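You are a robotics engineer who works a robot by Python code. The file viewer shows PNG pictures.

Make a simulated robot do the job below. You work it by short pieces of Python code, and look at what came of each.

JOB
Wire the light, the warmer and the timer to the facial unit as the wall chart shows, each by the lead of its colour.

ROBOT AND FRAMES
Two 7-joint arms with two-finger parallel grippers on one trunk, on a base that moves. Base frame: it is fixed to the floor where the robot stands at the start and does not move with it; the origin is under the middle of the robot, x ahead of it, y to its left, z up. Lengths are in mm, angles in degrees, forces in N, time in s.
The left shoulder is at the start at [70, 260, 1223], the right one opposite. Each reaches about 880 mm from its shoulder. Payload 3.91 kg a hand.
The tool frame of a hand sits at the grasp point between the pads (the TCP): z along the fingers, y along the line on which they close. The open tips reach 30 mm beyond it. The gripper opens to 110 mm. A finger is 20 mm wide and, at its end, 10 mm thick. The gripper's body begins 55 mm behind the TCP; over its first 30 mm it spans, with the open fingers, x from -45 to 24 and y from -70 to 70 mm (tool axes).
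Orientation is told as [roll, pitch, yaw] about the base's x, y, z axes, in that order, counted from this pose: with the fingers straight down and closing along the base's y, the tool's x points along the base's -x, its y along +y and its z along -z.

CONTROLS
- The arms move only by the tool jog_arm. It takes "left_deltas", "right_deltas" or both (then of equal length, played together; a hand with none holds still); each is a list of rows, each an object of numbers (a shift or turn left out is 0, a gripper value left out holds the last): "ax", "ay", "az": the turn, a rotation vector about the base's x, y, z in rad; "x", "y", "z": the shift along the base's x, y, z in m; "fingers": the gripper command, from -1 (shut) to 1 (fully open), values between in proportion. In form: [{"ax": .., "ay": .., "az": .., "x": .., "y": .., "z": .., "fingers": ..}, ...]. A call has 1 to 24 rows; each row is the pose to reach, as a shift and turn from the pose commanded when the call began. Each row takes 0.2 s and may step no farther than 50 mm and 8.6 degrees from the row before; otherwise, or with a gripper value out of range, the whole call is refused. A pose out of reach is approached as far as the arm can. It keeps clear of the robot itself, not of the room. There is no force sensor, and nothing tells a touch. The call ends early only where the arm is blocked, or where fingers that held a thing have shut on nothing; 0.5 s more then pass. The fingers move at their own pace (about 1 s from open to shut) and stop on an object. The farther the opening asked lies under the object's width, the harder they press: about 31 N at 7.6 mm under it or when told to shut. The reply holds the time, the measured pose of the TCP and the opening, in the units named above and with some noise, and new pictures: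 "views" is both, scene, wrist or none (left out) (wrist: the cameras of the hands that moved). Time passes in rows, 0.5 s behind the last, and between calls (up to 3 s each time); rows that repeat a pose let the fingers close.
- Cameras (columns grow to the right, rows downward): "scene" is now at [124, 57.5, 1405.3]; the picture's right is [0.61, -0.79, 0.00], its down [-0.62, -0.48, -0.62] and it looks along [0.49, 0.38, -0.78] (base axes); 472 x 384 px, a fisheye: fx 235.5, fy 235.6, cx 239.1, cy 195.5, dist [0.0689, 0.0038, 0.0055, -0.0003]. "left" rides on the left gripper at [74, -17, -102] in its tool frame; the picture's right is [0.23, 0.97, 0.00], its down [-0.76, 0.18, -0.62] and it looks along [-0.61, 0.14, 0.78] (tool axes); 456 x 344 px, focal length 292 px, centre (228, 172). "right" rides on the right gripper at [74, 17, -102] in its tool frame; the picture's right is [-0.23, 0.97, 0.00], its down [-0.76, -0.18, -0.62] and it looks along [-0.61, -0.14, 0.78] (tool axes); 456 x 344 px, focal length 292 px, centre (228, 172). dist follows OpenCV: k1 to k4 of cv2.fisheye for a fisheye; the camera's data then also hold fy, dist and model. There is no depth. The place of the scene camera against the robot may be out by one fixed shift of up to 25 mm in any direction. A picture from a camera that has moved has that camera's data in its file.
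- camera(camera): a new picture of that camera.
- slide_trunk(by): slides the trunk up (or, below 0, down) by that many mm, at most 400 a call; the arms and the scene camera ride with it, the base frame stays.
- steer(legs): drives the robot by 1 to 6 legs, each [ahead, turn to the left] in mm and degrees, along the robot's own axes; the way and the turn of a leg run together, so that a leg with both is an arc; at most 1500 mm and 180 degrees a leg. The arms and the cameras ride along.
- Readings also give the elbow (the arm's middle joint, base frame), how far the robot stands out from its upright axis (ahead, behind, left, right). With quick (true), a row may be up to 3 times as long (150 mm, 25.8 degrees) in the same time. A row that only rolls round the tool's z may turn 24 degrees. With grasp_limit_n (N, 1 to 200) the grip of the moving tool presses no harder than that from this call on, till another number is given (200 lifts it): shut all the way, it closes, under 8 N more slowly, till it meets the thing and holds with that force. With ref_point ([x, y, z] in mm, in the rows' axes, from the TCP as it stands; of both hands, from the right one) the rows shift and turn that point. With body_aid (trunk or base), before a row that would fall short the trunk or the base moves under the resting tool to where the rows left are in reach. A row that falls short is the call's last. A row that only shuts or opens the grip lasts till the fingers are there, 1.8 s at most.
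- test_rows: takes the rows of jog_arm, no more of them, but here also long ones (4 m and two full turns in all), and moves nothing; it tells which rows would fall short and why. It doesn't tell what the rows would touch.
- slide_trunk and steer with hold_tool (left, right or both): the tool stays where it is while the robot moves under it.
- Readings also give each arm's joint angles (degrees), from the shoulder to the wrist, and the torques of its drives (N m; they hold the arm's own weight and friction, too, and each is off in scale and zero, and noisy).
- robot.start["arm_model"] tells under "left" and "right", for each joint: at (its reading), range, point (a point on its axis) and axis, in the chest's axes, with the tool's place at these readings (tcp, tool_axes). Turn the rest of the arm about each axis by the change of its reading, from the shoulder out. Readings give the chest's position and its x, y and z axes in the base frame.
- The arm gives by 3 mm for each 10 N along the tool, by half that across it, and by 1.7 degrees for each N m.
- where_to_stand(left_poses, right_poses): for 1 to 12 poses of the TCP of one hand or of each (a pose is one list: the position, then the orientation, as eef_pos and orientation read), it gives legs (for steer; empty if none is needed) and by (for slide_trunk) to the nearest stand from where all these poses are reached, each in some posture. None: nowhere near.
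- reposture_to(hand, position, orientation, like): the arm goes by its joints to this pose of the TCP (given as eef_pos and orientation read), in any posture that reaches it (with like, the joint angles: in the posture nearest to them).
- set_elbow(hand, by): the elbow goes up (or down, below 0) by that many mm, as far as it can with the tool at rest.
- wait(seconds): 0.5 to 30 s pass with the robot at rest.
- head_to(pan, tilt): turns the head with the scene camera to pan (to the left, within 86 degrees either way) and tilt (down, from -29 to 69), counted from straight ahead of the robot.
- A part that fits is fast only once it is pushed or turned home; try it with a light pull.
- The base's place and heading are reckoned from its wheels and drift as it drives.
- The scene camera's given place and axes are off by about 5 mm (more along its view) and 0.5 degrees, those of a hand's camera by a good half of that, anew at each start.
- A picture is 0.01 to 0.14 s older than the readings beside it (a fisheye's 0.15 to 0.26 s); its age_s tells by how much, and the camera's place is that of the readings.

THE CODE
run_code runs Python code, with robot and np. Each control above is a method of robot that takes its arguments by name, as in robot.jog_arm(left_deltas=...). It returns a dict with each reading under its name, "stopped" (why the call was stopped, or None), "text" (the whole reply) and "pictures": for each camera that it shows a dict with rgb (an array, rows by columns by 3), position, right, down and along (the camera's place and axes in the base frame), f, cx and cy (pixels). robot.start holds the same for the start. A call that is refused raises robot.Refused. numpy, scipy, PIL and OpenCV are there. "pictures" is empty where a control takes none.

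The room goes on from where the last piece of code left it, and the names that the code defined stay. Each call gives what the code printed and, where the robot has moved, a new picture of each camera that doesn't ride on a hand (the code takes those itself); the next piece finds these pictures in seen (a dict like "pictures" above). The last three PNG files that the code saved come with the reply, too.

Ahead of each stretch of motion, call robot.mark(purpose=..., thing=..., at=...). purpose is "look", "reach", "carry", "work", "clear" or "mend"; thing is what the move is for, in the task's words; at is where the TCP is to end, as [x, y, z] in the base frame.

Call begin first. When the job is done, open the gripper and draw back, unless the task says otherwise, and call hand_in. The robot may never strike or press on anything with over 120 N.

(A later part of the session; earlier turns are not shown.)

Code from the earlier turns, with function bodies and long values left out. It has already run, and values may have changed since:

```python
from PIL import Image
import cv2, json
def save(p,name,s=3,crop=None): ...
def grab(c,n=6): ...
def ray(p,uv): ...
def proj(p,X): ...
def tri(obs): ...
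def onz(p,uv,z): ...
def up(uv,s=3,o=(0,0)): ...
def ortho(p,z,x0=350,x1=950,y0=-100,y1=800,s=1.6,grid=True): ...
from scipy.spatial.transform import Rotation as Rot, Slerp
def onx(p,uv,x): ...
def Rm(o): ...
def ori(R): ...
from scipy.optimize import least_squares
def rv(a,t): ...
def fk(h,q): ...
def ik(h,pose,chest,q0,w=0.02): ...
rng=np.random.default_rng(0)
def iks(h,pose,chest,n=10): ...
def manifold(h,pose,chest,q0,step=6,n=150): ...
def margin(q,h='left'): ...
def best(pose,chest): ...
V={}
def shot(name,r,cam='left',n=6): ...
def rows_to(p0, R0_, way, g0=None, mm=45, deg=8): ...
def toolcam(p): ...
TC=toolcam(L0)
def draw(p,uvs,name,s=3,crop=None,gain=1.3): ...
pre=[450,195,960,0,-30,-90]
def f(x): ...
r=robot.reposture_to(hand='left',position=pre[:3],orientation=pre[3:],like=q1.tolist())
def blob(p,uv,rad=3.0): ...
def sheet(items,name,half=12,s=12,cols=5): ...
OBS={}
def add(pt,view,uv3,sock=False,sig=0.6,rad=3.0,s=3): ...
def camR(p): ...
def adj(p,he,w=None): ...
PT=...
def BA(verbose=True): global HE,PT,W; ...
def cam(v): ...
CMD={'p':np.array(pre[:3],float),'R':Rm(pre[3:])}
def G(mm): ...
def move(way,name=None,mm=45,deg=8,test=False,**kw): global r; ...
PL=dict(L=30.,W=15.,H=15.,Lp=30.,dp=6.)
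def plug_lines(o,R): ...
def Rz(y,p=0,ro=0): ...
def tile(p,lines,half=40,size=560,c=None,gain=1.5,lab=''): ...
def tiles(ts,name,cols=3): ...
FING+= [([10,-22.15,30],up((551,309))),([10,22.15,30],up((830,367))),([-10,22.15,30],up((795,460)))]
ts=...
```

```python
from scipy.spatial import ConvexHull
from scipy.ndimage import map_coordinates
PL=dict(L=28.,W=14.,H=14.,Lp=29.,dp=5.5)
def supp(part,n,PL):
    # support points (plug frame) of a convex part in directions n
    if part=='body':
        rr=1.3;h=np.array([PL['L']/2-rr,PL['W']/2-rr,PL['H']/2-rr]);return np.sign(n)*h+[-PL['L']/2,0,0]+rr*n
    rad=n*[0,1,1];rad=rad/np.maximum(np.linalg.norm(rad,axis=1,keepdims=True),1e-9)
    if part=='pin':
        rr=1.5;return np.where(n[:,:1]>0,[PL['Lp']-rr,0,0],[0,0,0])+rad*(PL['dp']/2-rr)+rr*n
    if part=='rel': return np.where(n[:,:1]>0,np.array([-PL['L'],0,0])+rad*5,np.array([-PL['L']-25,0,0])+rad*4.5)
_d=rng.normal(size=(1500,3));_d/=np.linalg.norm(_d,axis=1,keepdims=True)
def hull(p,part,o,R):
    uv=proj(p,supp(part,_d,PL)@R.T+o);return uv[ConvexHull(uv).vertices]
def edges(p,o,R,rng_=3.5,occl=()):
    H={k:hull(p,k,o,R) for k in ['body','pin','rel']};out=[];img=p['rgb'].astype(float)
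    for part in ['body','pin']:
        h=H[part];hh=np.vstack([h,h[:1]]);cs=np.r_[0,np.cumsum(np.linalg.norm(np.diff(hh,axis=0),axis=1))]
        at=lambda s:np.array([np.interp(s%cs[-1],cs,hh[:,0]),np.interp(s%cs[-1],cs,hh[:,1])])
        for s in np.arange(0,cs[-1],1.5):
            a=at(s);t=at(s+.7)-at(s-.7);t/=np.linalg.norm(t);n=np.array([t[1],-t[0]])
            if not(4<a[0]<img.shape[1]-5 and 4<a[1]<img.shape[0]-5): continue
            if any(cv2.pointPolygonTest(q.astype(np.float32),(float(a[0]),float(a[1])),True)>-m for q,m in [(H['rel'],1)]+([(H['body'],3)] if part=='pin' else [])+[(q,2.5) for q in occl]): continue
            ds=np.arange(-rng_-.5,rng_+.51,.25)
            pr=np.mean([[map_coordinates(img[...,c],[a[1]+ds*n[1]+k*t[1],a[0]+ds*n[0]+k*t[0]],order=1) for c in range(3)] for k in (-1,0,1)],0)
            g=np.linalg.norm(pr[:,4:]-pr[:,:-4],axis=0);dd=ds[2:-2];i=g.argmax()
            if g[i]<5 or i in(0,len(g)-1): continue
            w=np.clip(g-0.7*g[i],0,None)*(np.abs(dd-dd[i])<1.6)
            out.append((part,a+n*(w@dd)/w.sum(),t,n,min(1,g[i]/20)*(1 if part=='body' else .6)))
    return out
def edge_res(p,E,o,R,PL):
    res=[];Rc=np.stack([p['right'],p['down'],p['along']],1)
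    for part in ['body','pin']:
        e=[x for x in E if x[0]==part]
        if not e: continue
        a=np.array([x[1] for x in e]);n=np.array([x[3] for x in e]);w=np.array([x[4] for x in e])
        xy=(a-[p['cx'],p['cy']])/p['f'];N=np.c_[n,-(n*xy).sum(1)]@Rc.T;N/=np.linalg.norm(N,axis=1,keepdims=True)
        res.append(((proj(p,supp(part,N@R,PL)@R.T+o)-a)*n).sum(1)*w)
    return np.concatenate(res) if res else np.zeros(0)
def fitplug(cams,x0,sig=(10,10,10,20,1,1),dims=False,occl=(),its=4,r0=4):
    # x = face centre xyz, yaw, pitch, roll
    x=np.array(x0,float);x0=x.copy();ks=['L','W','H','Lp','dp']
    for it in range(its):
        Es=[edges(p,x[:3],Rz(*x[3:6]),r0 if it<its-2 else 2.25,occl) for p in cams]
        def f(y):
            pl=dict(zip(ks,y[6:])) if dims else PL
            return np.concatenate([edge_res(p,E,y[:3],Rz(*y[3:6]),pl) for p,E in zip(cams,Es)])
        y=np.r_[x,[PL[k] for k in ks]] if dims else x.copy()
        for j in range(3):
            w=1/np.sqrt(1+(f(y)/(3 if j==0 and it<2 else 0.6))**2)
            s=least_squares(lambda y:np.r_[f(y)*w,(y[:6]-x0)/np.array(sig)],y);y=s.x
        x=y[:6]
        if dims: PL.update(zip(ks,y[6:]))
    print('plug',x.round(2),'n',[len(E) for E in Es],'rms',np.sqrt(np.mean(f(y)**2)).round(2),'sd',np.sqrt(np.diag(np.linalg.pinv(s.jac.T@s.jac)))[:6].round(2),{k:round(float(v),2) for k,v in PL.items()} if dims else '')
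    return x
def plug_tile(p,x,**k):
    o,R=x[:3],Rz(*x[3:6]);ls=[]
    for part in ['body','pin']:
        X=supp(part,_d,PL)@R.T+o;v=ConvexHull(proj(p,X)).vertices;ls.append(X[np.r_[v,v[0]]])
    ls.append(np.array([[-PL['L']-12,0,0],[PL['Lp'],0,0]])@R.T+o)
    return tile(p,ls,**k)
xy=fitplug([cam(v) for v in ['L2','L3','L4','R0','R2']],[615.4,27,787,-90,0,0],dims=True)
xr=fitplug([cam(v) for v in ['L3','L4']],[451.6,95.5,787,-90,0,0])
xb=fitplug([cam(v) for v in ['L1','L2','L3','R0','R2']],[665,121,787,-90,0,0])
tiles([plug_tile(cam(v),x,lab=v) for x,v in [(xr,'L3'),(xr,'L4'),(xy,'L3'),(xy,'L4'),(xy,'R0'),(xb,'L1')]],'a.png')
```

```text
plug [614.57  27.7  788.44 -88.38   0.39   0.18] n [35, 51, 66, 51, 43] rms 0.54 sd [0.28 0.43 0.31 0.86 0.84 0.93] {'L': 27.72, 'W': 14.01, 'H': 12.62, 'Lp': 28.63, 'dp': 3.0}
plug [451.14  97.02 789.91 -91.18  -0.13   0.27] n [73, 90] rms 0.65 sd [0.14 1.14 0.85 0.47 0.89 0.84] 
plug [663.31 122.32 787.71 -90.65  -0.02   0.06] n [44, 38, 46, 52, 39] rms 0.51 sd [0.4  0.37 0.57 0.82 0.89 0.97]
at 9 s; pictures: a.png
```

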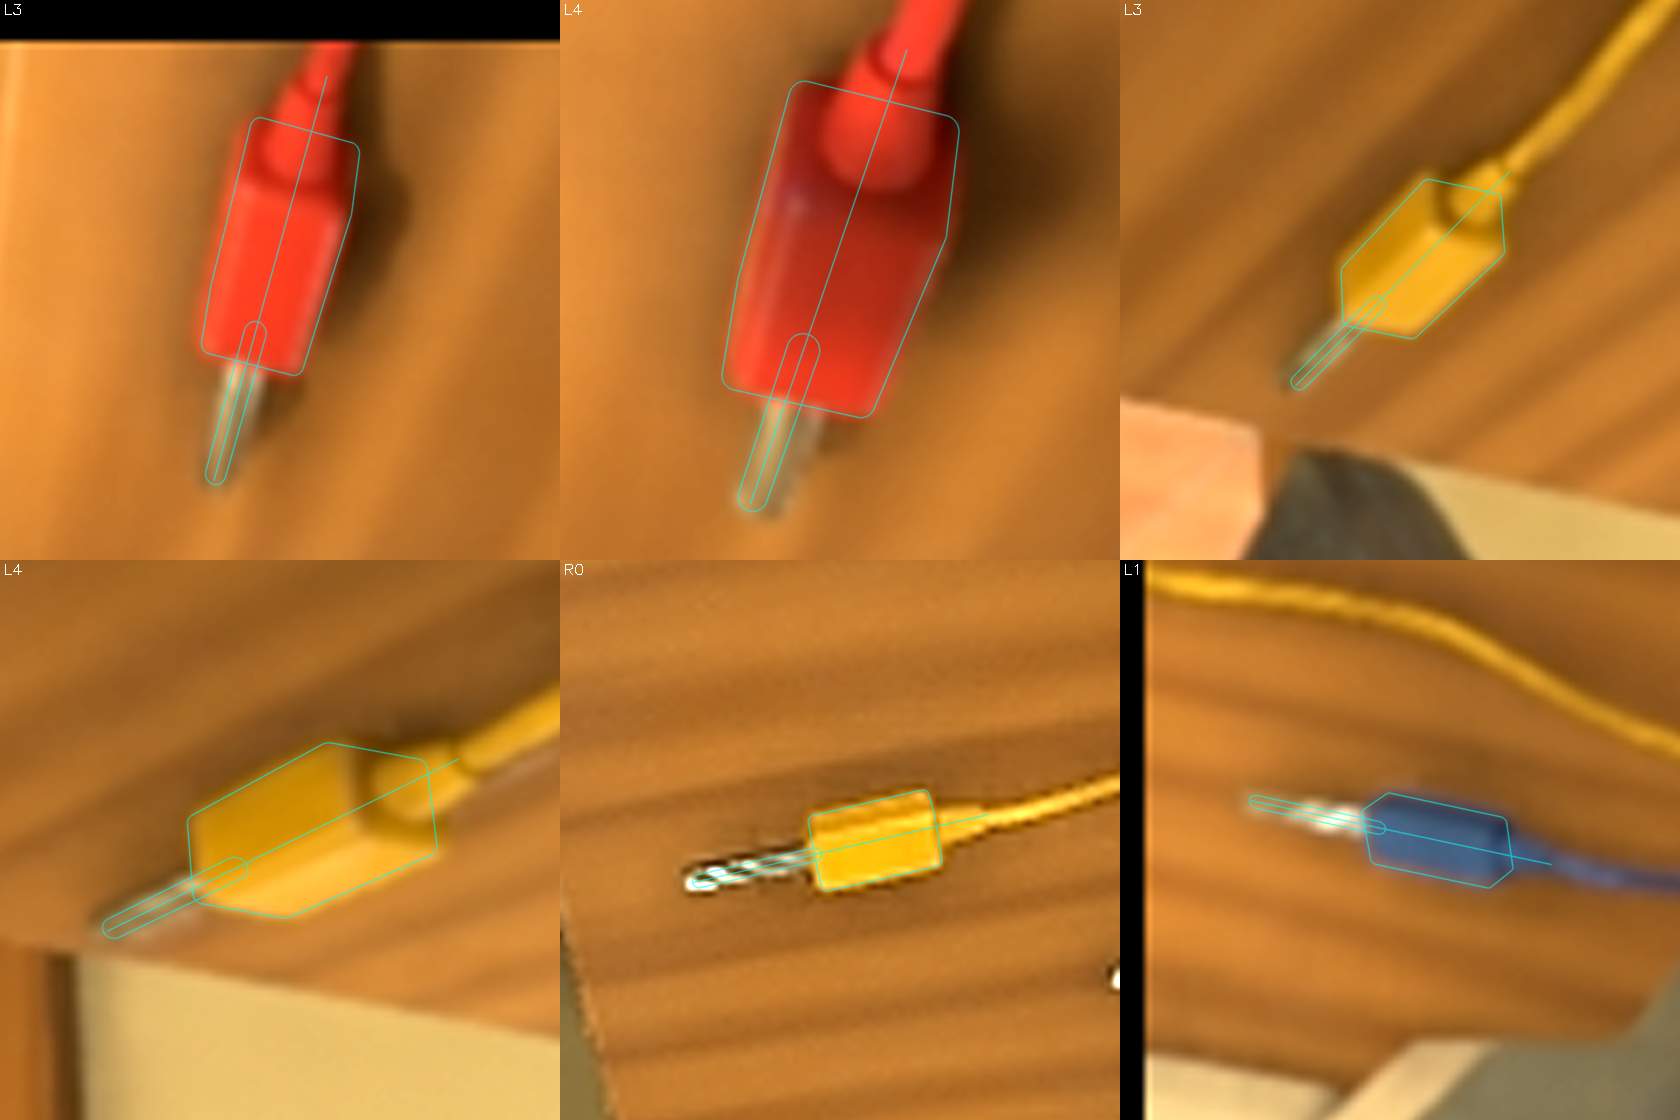

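```python
PL=dict(L=28.,W=14.,H=13.6,Lp=29.5,dp=5.6)
move([([451.5,123.5,815],[0,-30,-90],G(30))],'L5',mm=15)
import inspect
_edges=edges
def edges(p,o,R,rng_=3.5,occl=()):
    q=dict(p);im=p['rgb'].astype(float);q['rgb']=im/(im.sum(2,keepdims=True)+15)*330
    return [e for e in _edges(q,o,R,rng_,occl)]
xr=fitplug([cam(v) for v in ['L3','L4','L5']],[451.6,96,788,-90,0,0])
tiles([plug_tile(cam(v),xr,lab=v,half=50) for v in ['L3','L4','L5']],'a.png')
save(V['L5'],'b.png',3)
```

```text
t 9.9 cmd [451.5 123.5 815. ] read [450.1, 123.0, 814.7] cam-tcp [450.9 125.  814.1] [ -0.2  -30.03 -90.16] gap 30.5 stopped None
  q [42.0, 35.9, -87.5, 95.7, -40.3, -17.4, 37.6] tau [13.98, 3.14, 5.24, 3.04, 0.75, 0.31, -0.11] chest [74.5, -0.0, 1373.2]
plug [451.98  90.07 784.3  -89.92  -0.57   1.36] n [64, 97, 100] rms 0.67 sd [0.13 0.84 0.49 0.36 0.78 0.73]
at 10 s; pictures: scene, a.png, b.png
```

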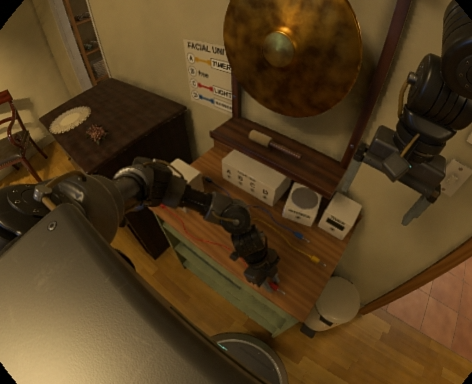

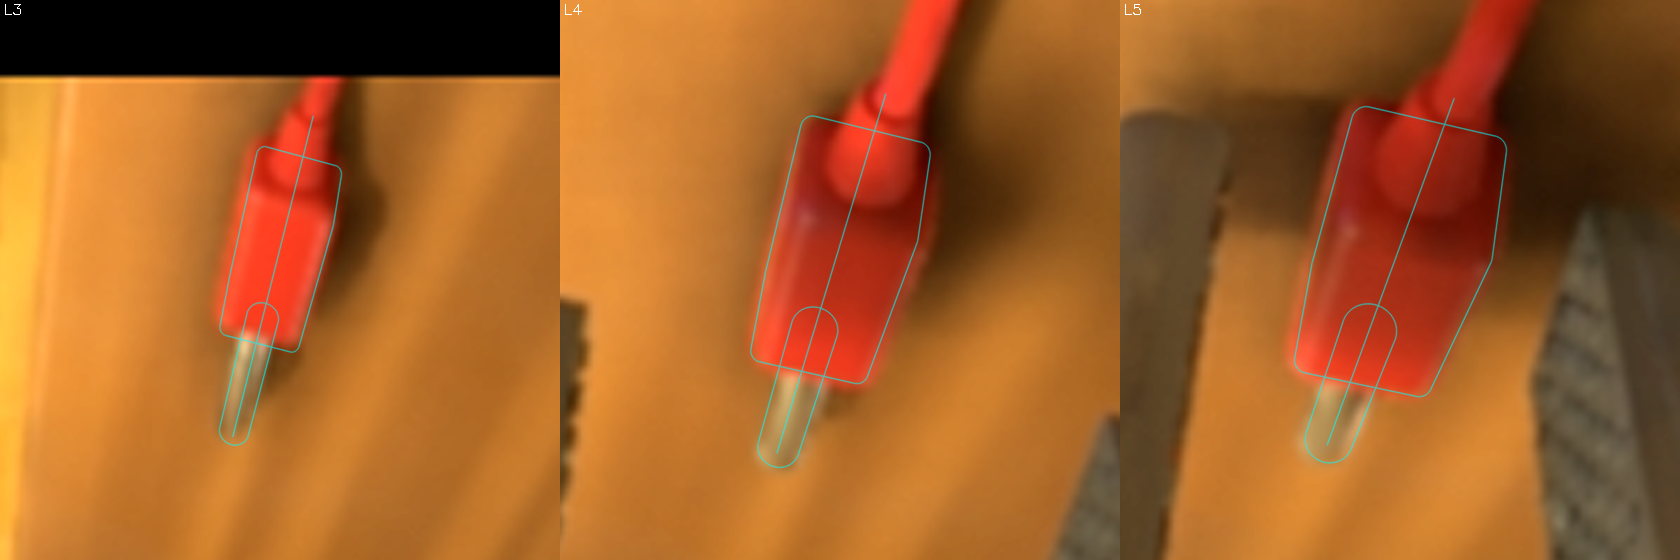

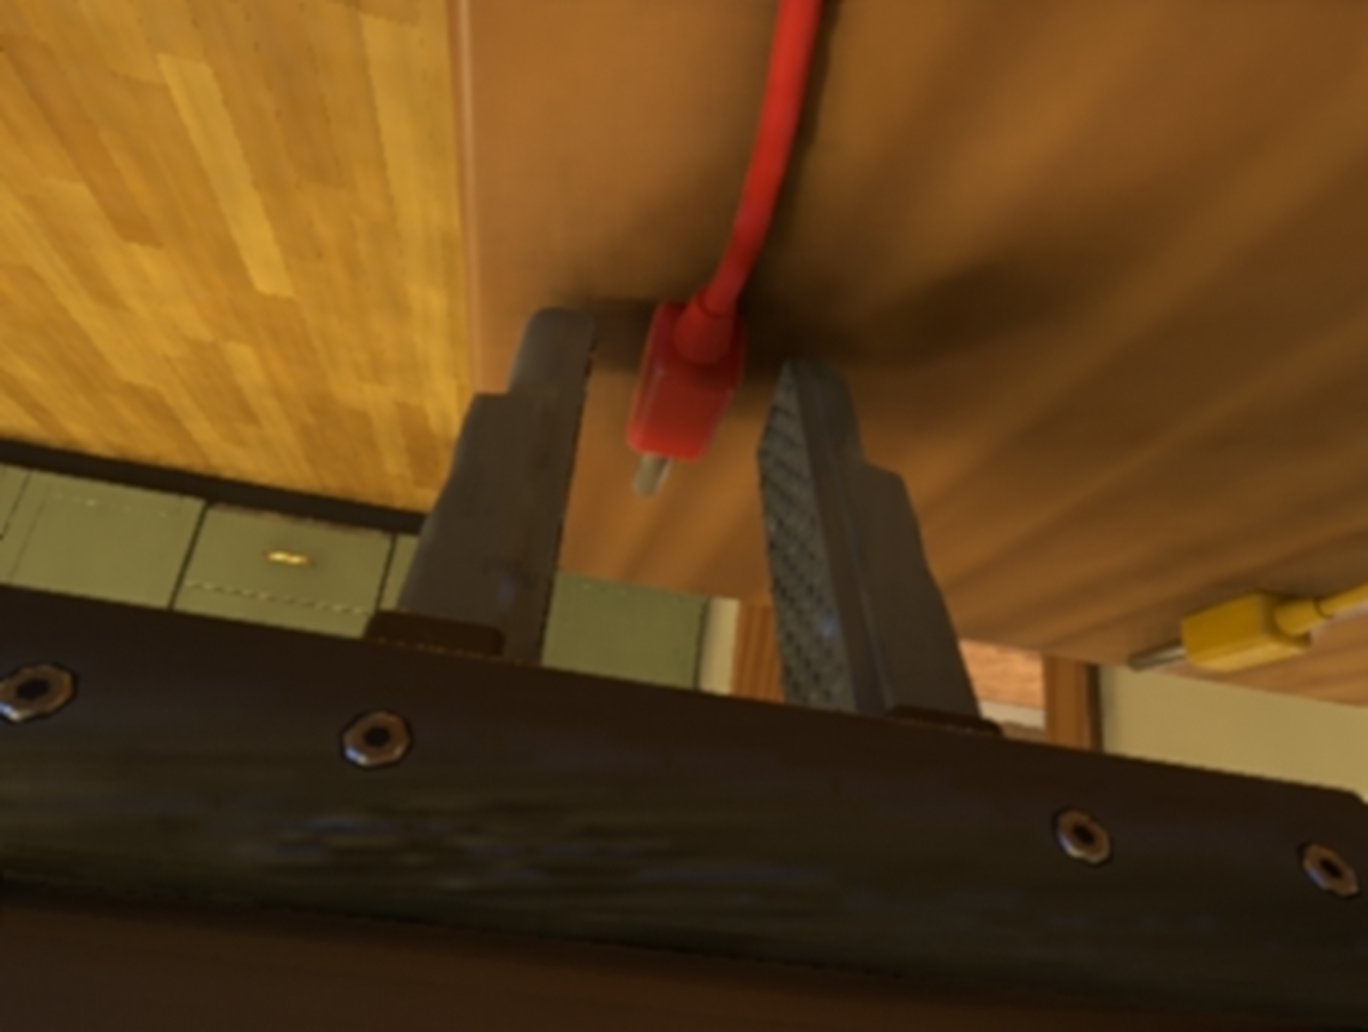

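```python
def fuse(v,cmd=None):
    p=V[v]
    if 'raw' not in p: p['raw']=(p['position'].copy(),camR(p))
    Rt=p['raw'][1]@camR(TC).T;tcp=p['raw'][0]-Rt@TC['position']
    Rr=Rm(p['ori']);Rt=Rot.from_rotvec(0.5*Rot.from_matrix(Rr@Rt.T).as_rotvec()).as_matrix()@Rt
    tcp=(tcp+p['tcp'])/2
    if cmd is not None: tcp=0.7*tcp+0.3*np.array(cmd,float)
    p['T']=(tcp,Rt);p['position']=tcp+Rt@TC['position'];p['right'],p['down'],p['along']=(Rt@camR(TC)).T;p.pop('_R',None)
for v in ['L0','L1','L2']: fuse(v)
fuse('L3',pre[:3]);fuse('L4',[452,141,850]);fuse('L5',[451.5,123.5,815])
add('redRtip','L5',(644,485));add('yelRtip','L5',(1131,663));add('redRtip','L4',(652,387));add('redRtip','L3',(674,186))
OBS.pop(('tcorner','L4'));OBS.pop(('tcorner','L3'))
sheet([(k[0]+' '+k[1],V[k[1]],o[0]) for k,o in OBS.items() if 'Rtip' in k[0] and k[1] in('L3','L4','L5')],'a.png',half=12,s=14,cols=4)
BA()
edges_c=edges;edges=_edges
for v in ['L3','L4','L5']: fitplug([cam(v)],[451.6,95,787,-90,0,0],sig=(10,10,10,1,.3,.3))
xr=fitplug([cam(v) for v in ['L3','L4','L5']],[451.6,95,787,-90,0,0])
tiles([plug_tile(cam(v),xr,lab=v,half=50) for v in ['L3','L4','L5']],'b.png')
for z in (776,778,780,782):
    print(z,'edge y',onz(cam('L5'),up((600,579)),z)[1],onz(cam('L4'),up((600,499)),z)[1],onz(cam('L3'),up((700,334)),z)[1],onz(cam('R0'),up((700,455)),z)[1])
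```

```text
L0 [ 0.21 -0.12  0.45  0.01 -0.03 -0.05] {}
L1 [ 0.83 -0.12 -0.05 -0.02 -0.02 -0.06] {}
L2 [-0.22 -0.07 -0.09 -0.02  0.04  0.  ] {'blueRtip': [-0.2, -0.9]}
L3 [-0.12 -0.14  0.25 -0.03  0.   -0.01] {'blueRtip': [0.6, -0.2], 'redRtip': [-0.5, 0.6]}
L4 [-0.2   0.07 -0.22  0.01  0.01 -0.01] {}
L5 [ 0.45  0.18 -0.02  0.   -0.02  0.03] {}
R0 [-1.36 -0.31 -0.11 -0.    0.01 -0.  ] {}
R2 [ 0.05 -0.02 -0.02 -0.01 -0.01 -0.  ] {'blueRtip': [-0.0, 0.6]}
fing [-0.01  0.04  0.74  0.75  0.76 -0.73 -0.13  1.18  1.69 -0.43 -1.56 -1.09 -1.8   0.6 ]
cost 25.631237671837802 {'L': array([ 1.75, -1.48,  4.09,  0.23, -0.48,  0.22]), 'R': array([-0.85, -0.48,  6.6 , -0.06, -0.25, -0.08])}
A [716.8 504.5 812.4] [1.8 1.1 2. ]
B [716.7 444.3 812.4] [1.8 1.  2. ]
C [716.6 384.2 812.4] [1.7 1.1 2. ]
D [716.5 324.1 812.4] [1.7 1.2 2. ]
blueRtip [666.6  88.9 786.4] [1.3 1.6 1. ]
light [484.8 596.2 812.4] [2.1 2.4 5.4]
redLtip [448.8 687.1 786.4] [1.6 1.2 1.1]
redRtip [451.6  63.6 786.7] [0.4 1.8 1.1]
timer [745.7  41.6 814.5] [1.6 1.7 1.3]
warmer [713.6 172.4 813.3] [2.1 1.7 2.8]
yelRtip [616.6  -5.7 786.1] [1.2 1.8 1. ]
plug [451.06  97.89 791.8  -89.58   0.01  -0.02] n [72] rms 0.41 sd [0.35 3.87 3.9  0.54 0.3  0.3 ] 
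plug [451.66  98.65 790.84 -90.12   0.02  -0.  ] n [101] rms 0.56 sd [0.23 2.17 1.41 0.4  0.3  0.3 ] 
plug [451.    97.18 788.94 -90.37   0.02  -0.05] n [100] rms 0.4 sd [0.17 1.82 0.9  0.   0.29 0.29] 
plug [451.59  92.83 786.88 -89.48   0.25  -0.96] n [70, 76, 92] rms 0.56 sd [0.12 0.8  0.5  0.29 0.73 0.73] 
776 edge y -43.4 -40.4 -36.5 -38.1
778 edge y -37.0 -35.6 -33.6 -37.8
780 edge y -30.6 -30.7 -30.6 -37.5
782 edge y -24.1 -25.9 -27.7 -37.2
at 10 s; pictures: a.png, b.png
```

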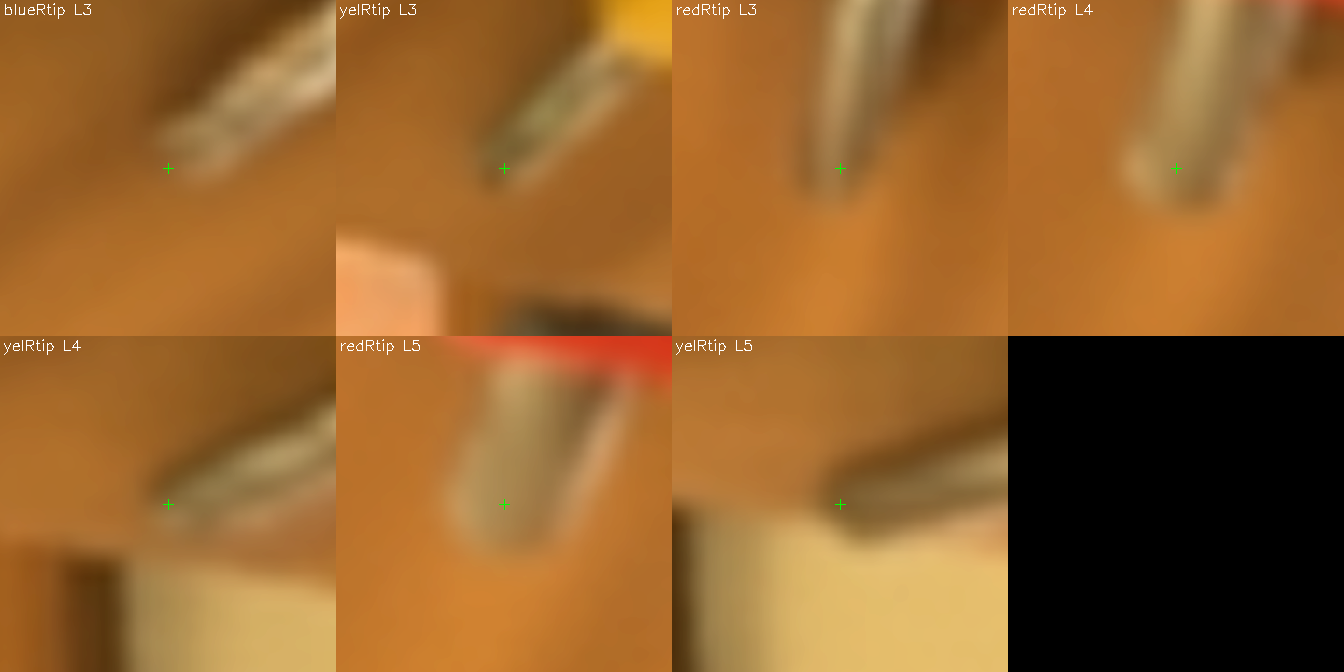

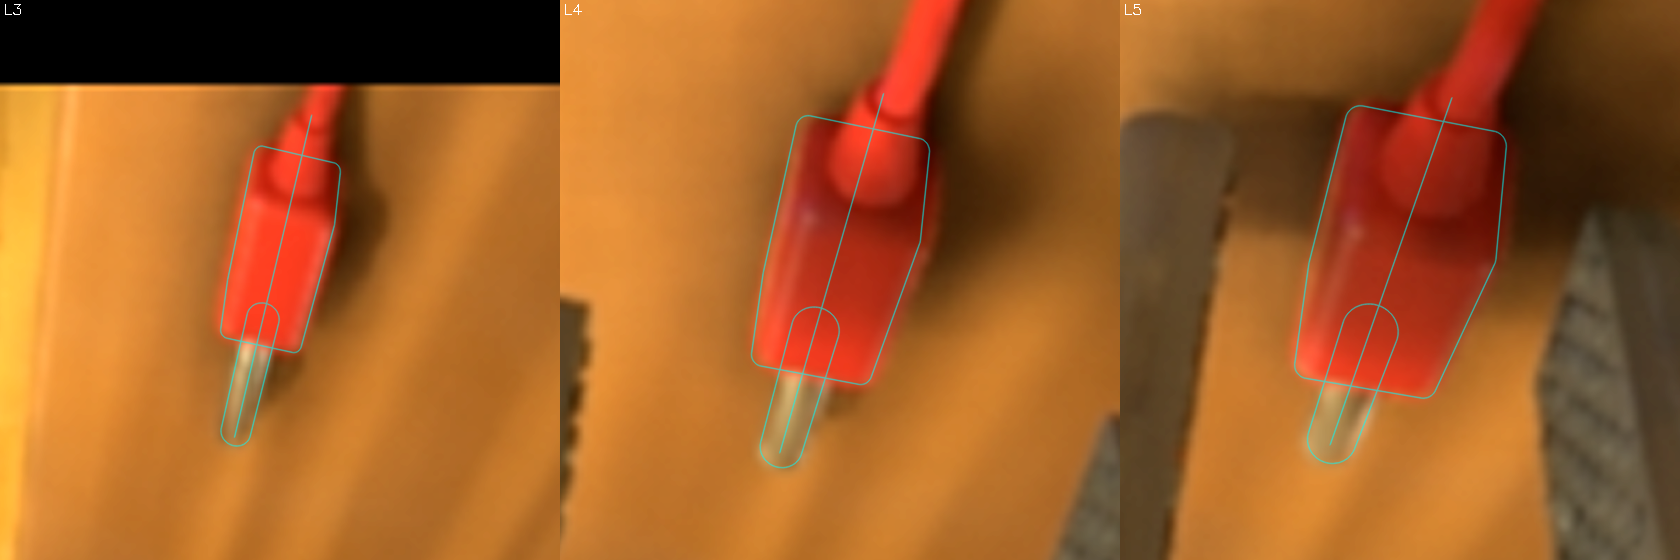

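```python
def move(way,name=None,mm=45,deg=8,test=False,contact=False,**kw):
    global r
    way=[(w[0],Rm(w[1]) if np.ndim(w[1])==1 else w[1],*w[2:]) for w in way]
    rows=rows_to(CMD['p'],CMD['R'],way,mm=mm,deg=deg)
    if test: print(len(rows),robot.test_rows(left_deltas=rows)['text']);return
    r=robot.jog_arm(left_deltas=rows,**kw)
    CMD['p']=np.array(way[-1][0],float);CMD['R']=way[-1][1];name=name or 'Ltmp'
    p=shot(name,r);fuse(name);tcp,R=p['T'];p['r']={k:v for k,v in r.items() if k!='pictures'};p['cmd']=(CMD['p'].copy(),CMD['R'].copy())
    if not contact: fuse(name,CMD['p'])
    print('t',r['t'],'cmd',CMD['p'].round(1),'read',r['left_eef_pos'],'mean',tcp.round(1),ori(R).round(2),'gap',r['left_finger_gap'],'stopped',r['stopped'])
    print('  q',r['left_joint angles'],'tau',r['left_joint torques'],'chest',r['chest position'])
    if r['stopped'] or np.linalg.norm(tcp-CMD['p'])>6: print(r['text'])
    return r
g=[451.6,121.5,813.5]
move([(g,[0,-30,-90],G(22)),(g,[0,-30,-90],-1)],'L6')
x6=fitplug([cam('L6')],xr,sig=(10,10,0.3,2,2,.3),r0=5,its=5)
tiles([plug_tile(cam('L5'),xr,half=50),plug_tile(cam('L6'),xr,half=50),plug_tile(cam('L6'),x6,half=50)],'a.png');save(V['L6'],'b.png',3)
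```

```text
t 10.6 cmd [451.6 121.5 813.5] read [452.8, 121.5, 813.1] mean [452.5 120.8 813.4] [ -0.21 -30.14 -90.14] gap 14.3 stopped None
  q [42.0, 35.5, -87.5, 95.4, -40.3, -17.5, 37.6] tau [14.33, 3.61, 5.43, 3.17, 0.66, 0.29, -0.13] chest [74.3, -0.0, 1373.1]
plug [451.89  92.9  786.95 -89.77   1.57  -1.03] n [77] rms 0.55 sd [0.14 0.66 0.28 0.   0.97 0.29]
at 11 s; pictures: scene, a.png, b.png
```

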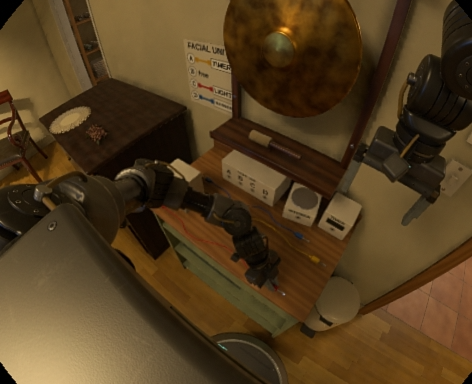

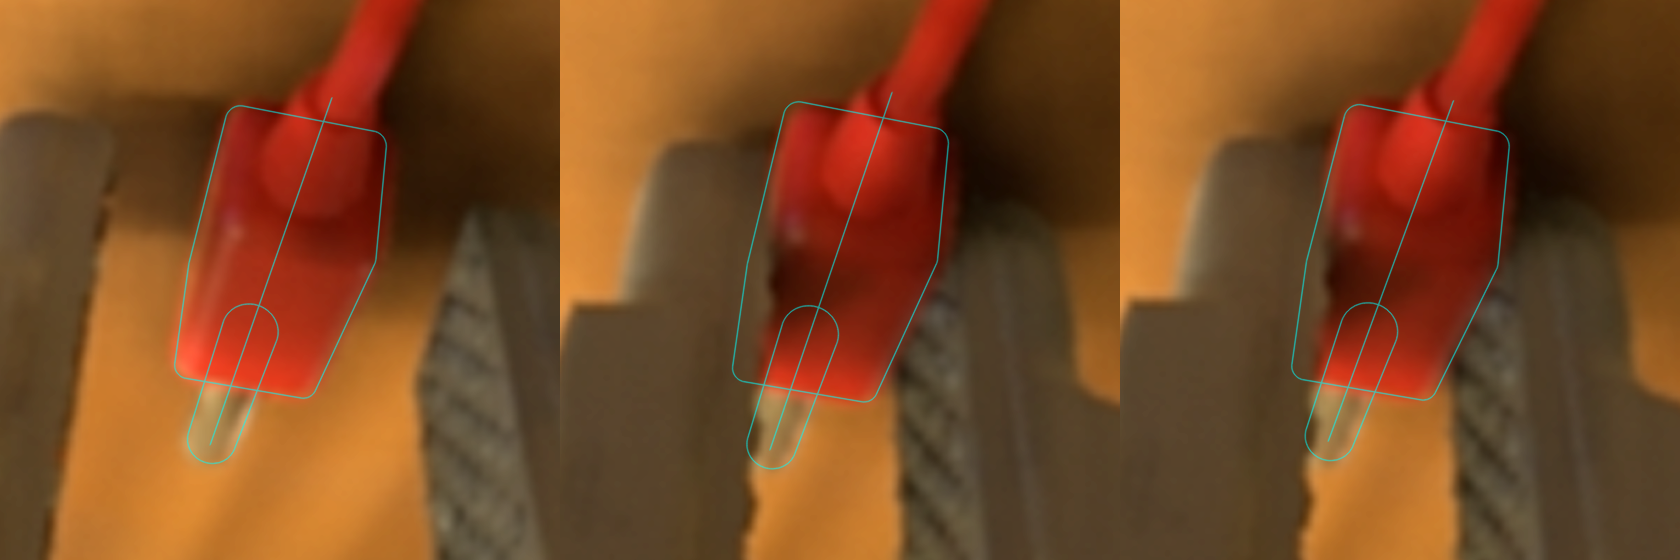

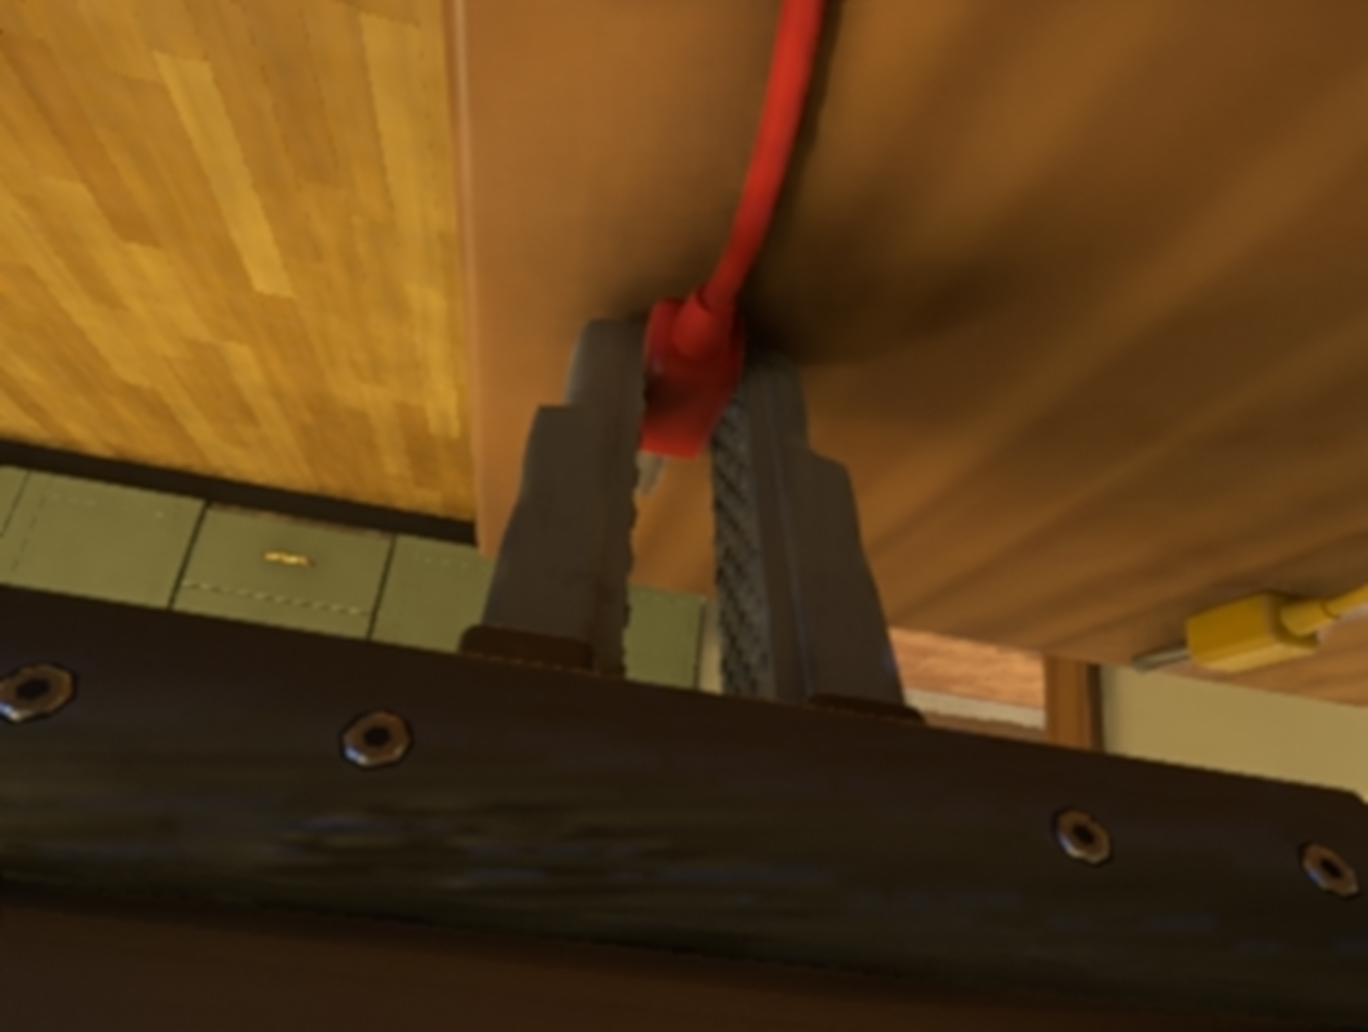

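```python
PL.update(W=14.8,H=14.2)
way=[([455,105,835],[0,-30,-90]),([495,-45,865],[0,-30,-65])]
way2=[([560,60,880],[0,-30,-35]),([595,250,875],[0,-30,-8]),([600,384,845],[0,-30,0])]
move(way+way2,test=True,mm=35)
robot.mark(purpose='carry',thing='red lead to socket C of the facial unit',at=[688,384,839])
move(way,'L7',mm=30)
shot('S7',r,'scene');shot('R7',r,'right')
save(ortho(V['S7'],787),'a.png',1);save(V['L7'],'b.png',3)
```

```text
20 every row is in reach
t 12.5 cmd [495. -45. 865.] read [494.1, -45.3, 863.1] mean [493.8 -45.  863.3] [ -0.17 -29.87 -64.84] gap 14.3 stopped None
  q [42.8, 13.8, -81.6, 92.5, -44.8, -42.2, 69.2] tau [15.82, -2.64, 6.01, 4.26, 0.96, 0.18, -0.11] chest [75.4, -1.6, 1373.6]
at 13 s; pictures: scene, a.png, b.png
```

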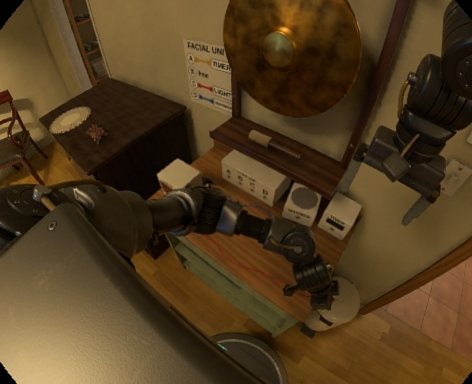

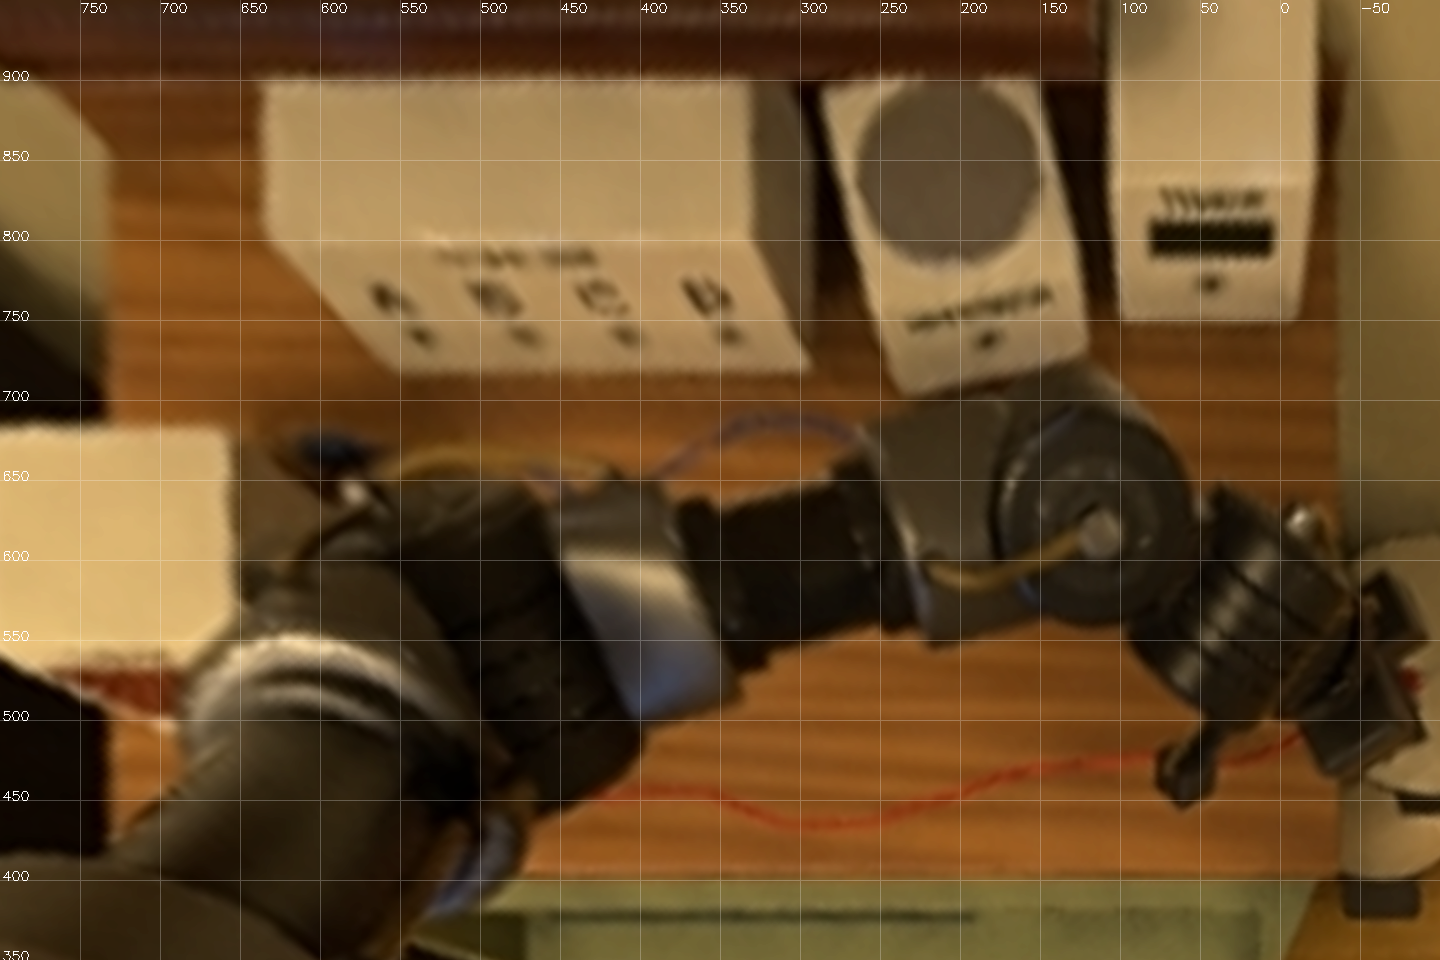

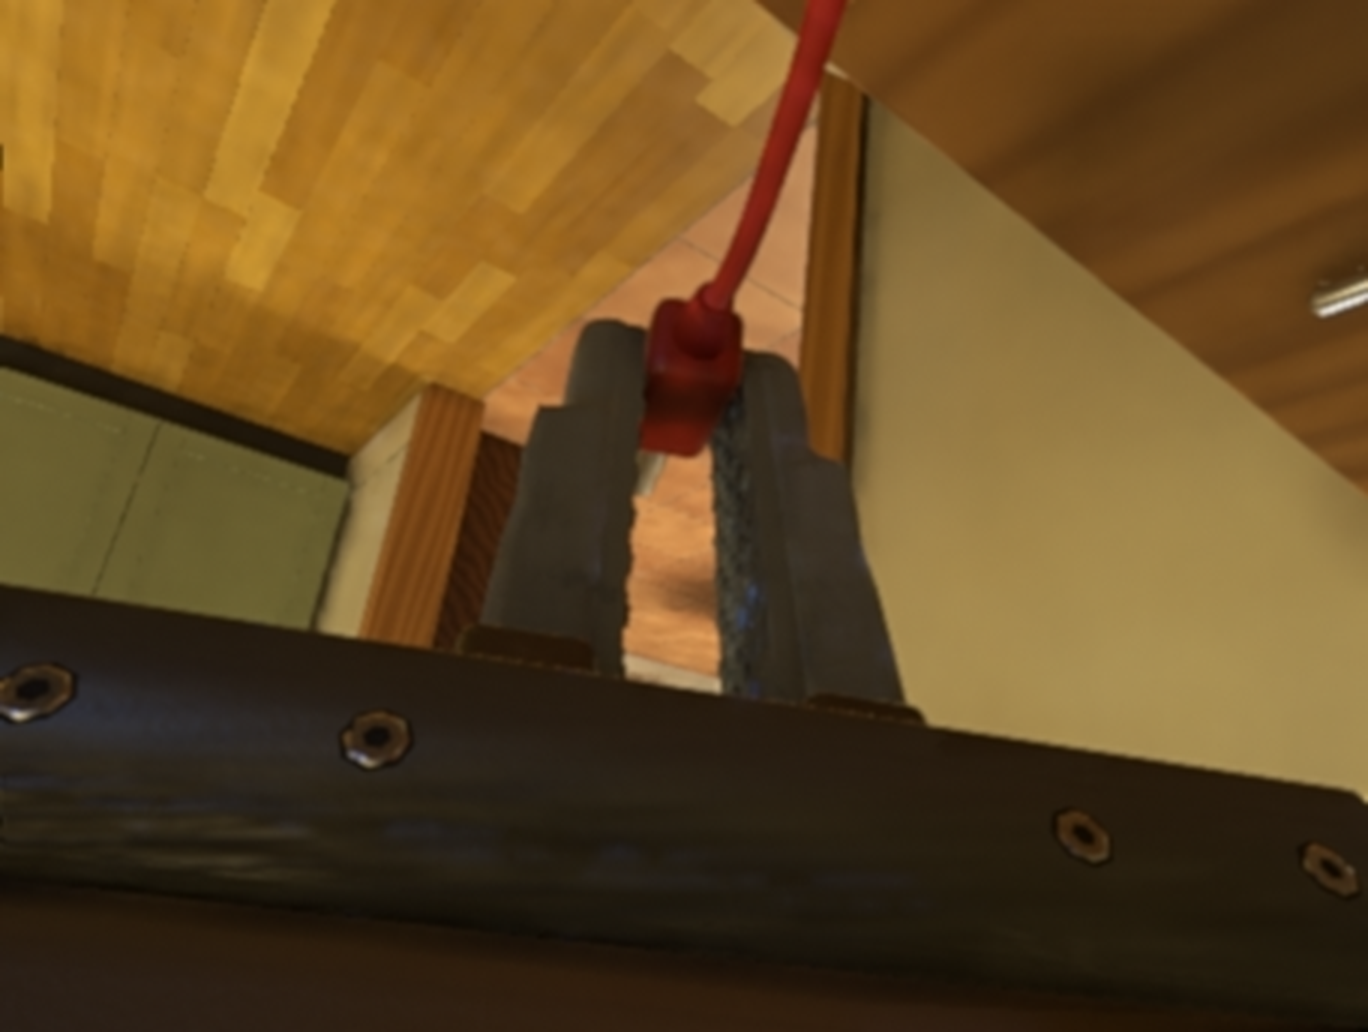

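```python
move([([560,-10,870],[0,-30,-35]),([610,110,868],[0,-30,0])],'L8',mm=32)
shot('S8',r,'scene')
save(ortho(V['S8'],787),'a.png',1);save(V['L8'],'b.png',3)
```

```text
t 15.0 cmd [610. 110. 868.] read [610.3, 110.3, 867.7] mean [610.1 111.6 868.2] [ -0.18 -30.15  -0.17] gap 14.3 stopped None
  q [35.0, 19.9, -61.5, 89.8, -42.3, -69.2, 102.7] tau [17.28, -1.07, 4.73, 4.11, 0.78, -0.18, -0.13] chest [75.6, -1.2, 1374.0]
at 15 s; pictures: scene, a.png, b.png
```

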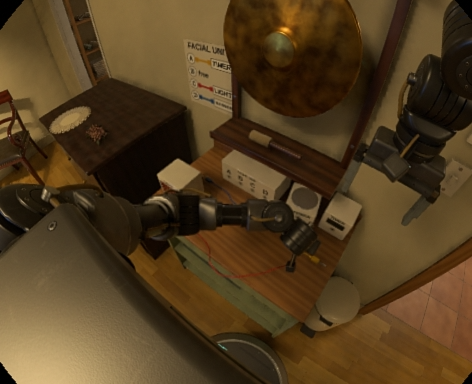

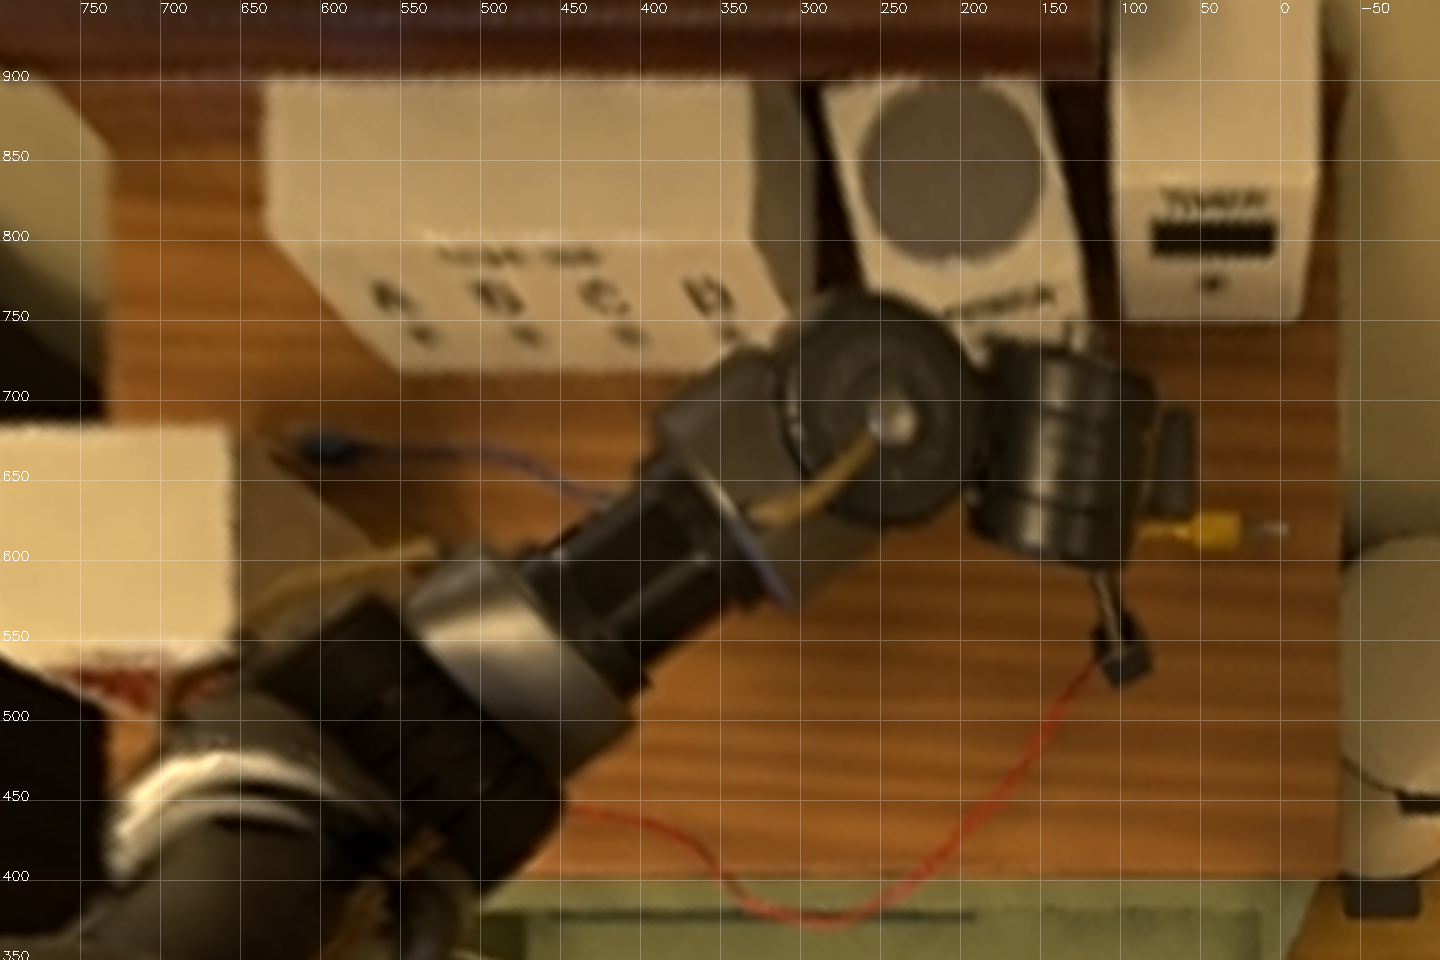

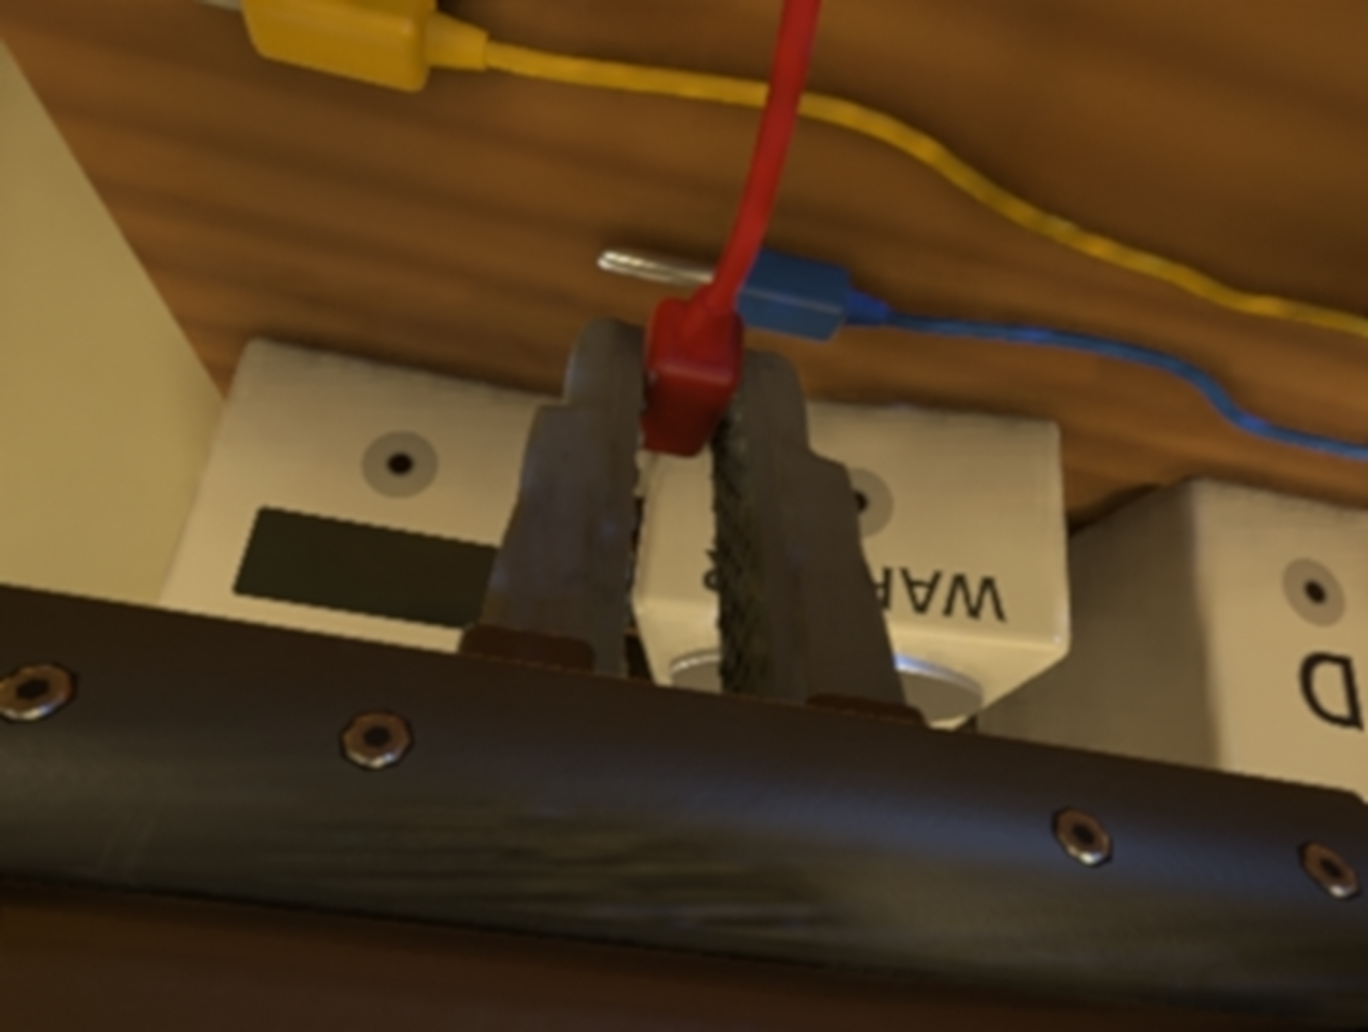

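```python
move([([632,260,895],[0,-30,-5])],'L9',mm=30)
shot('S9',r,'scene')
save(ortho(V['S9'],787,x0=280),'a.png',1);save(V['L9'],'b.png',3)
```

```text
t 16.8 cmd [632. 260. 895.] read [631.0, 259.2, 894.6] mean [631.4 259.6 894.9] [ -0.05 -30.09  -4.92] gap 14.3 stopped None
  q [34.8, 37.8, -53.4, 95.0, -48.3, -52.8, 97.2] tau [16.14, 5.45, 6.03, 3.15, 1.0, -0.14, -0.06] chest [76.4, -0.1, 1373.4]
at 17 s; pictures: scene, a.png, b.png
```

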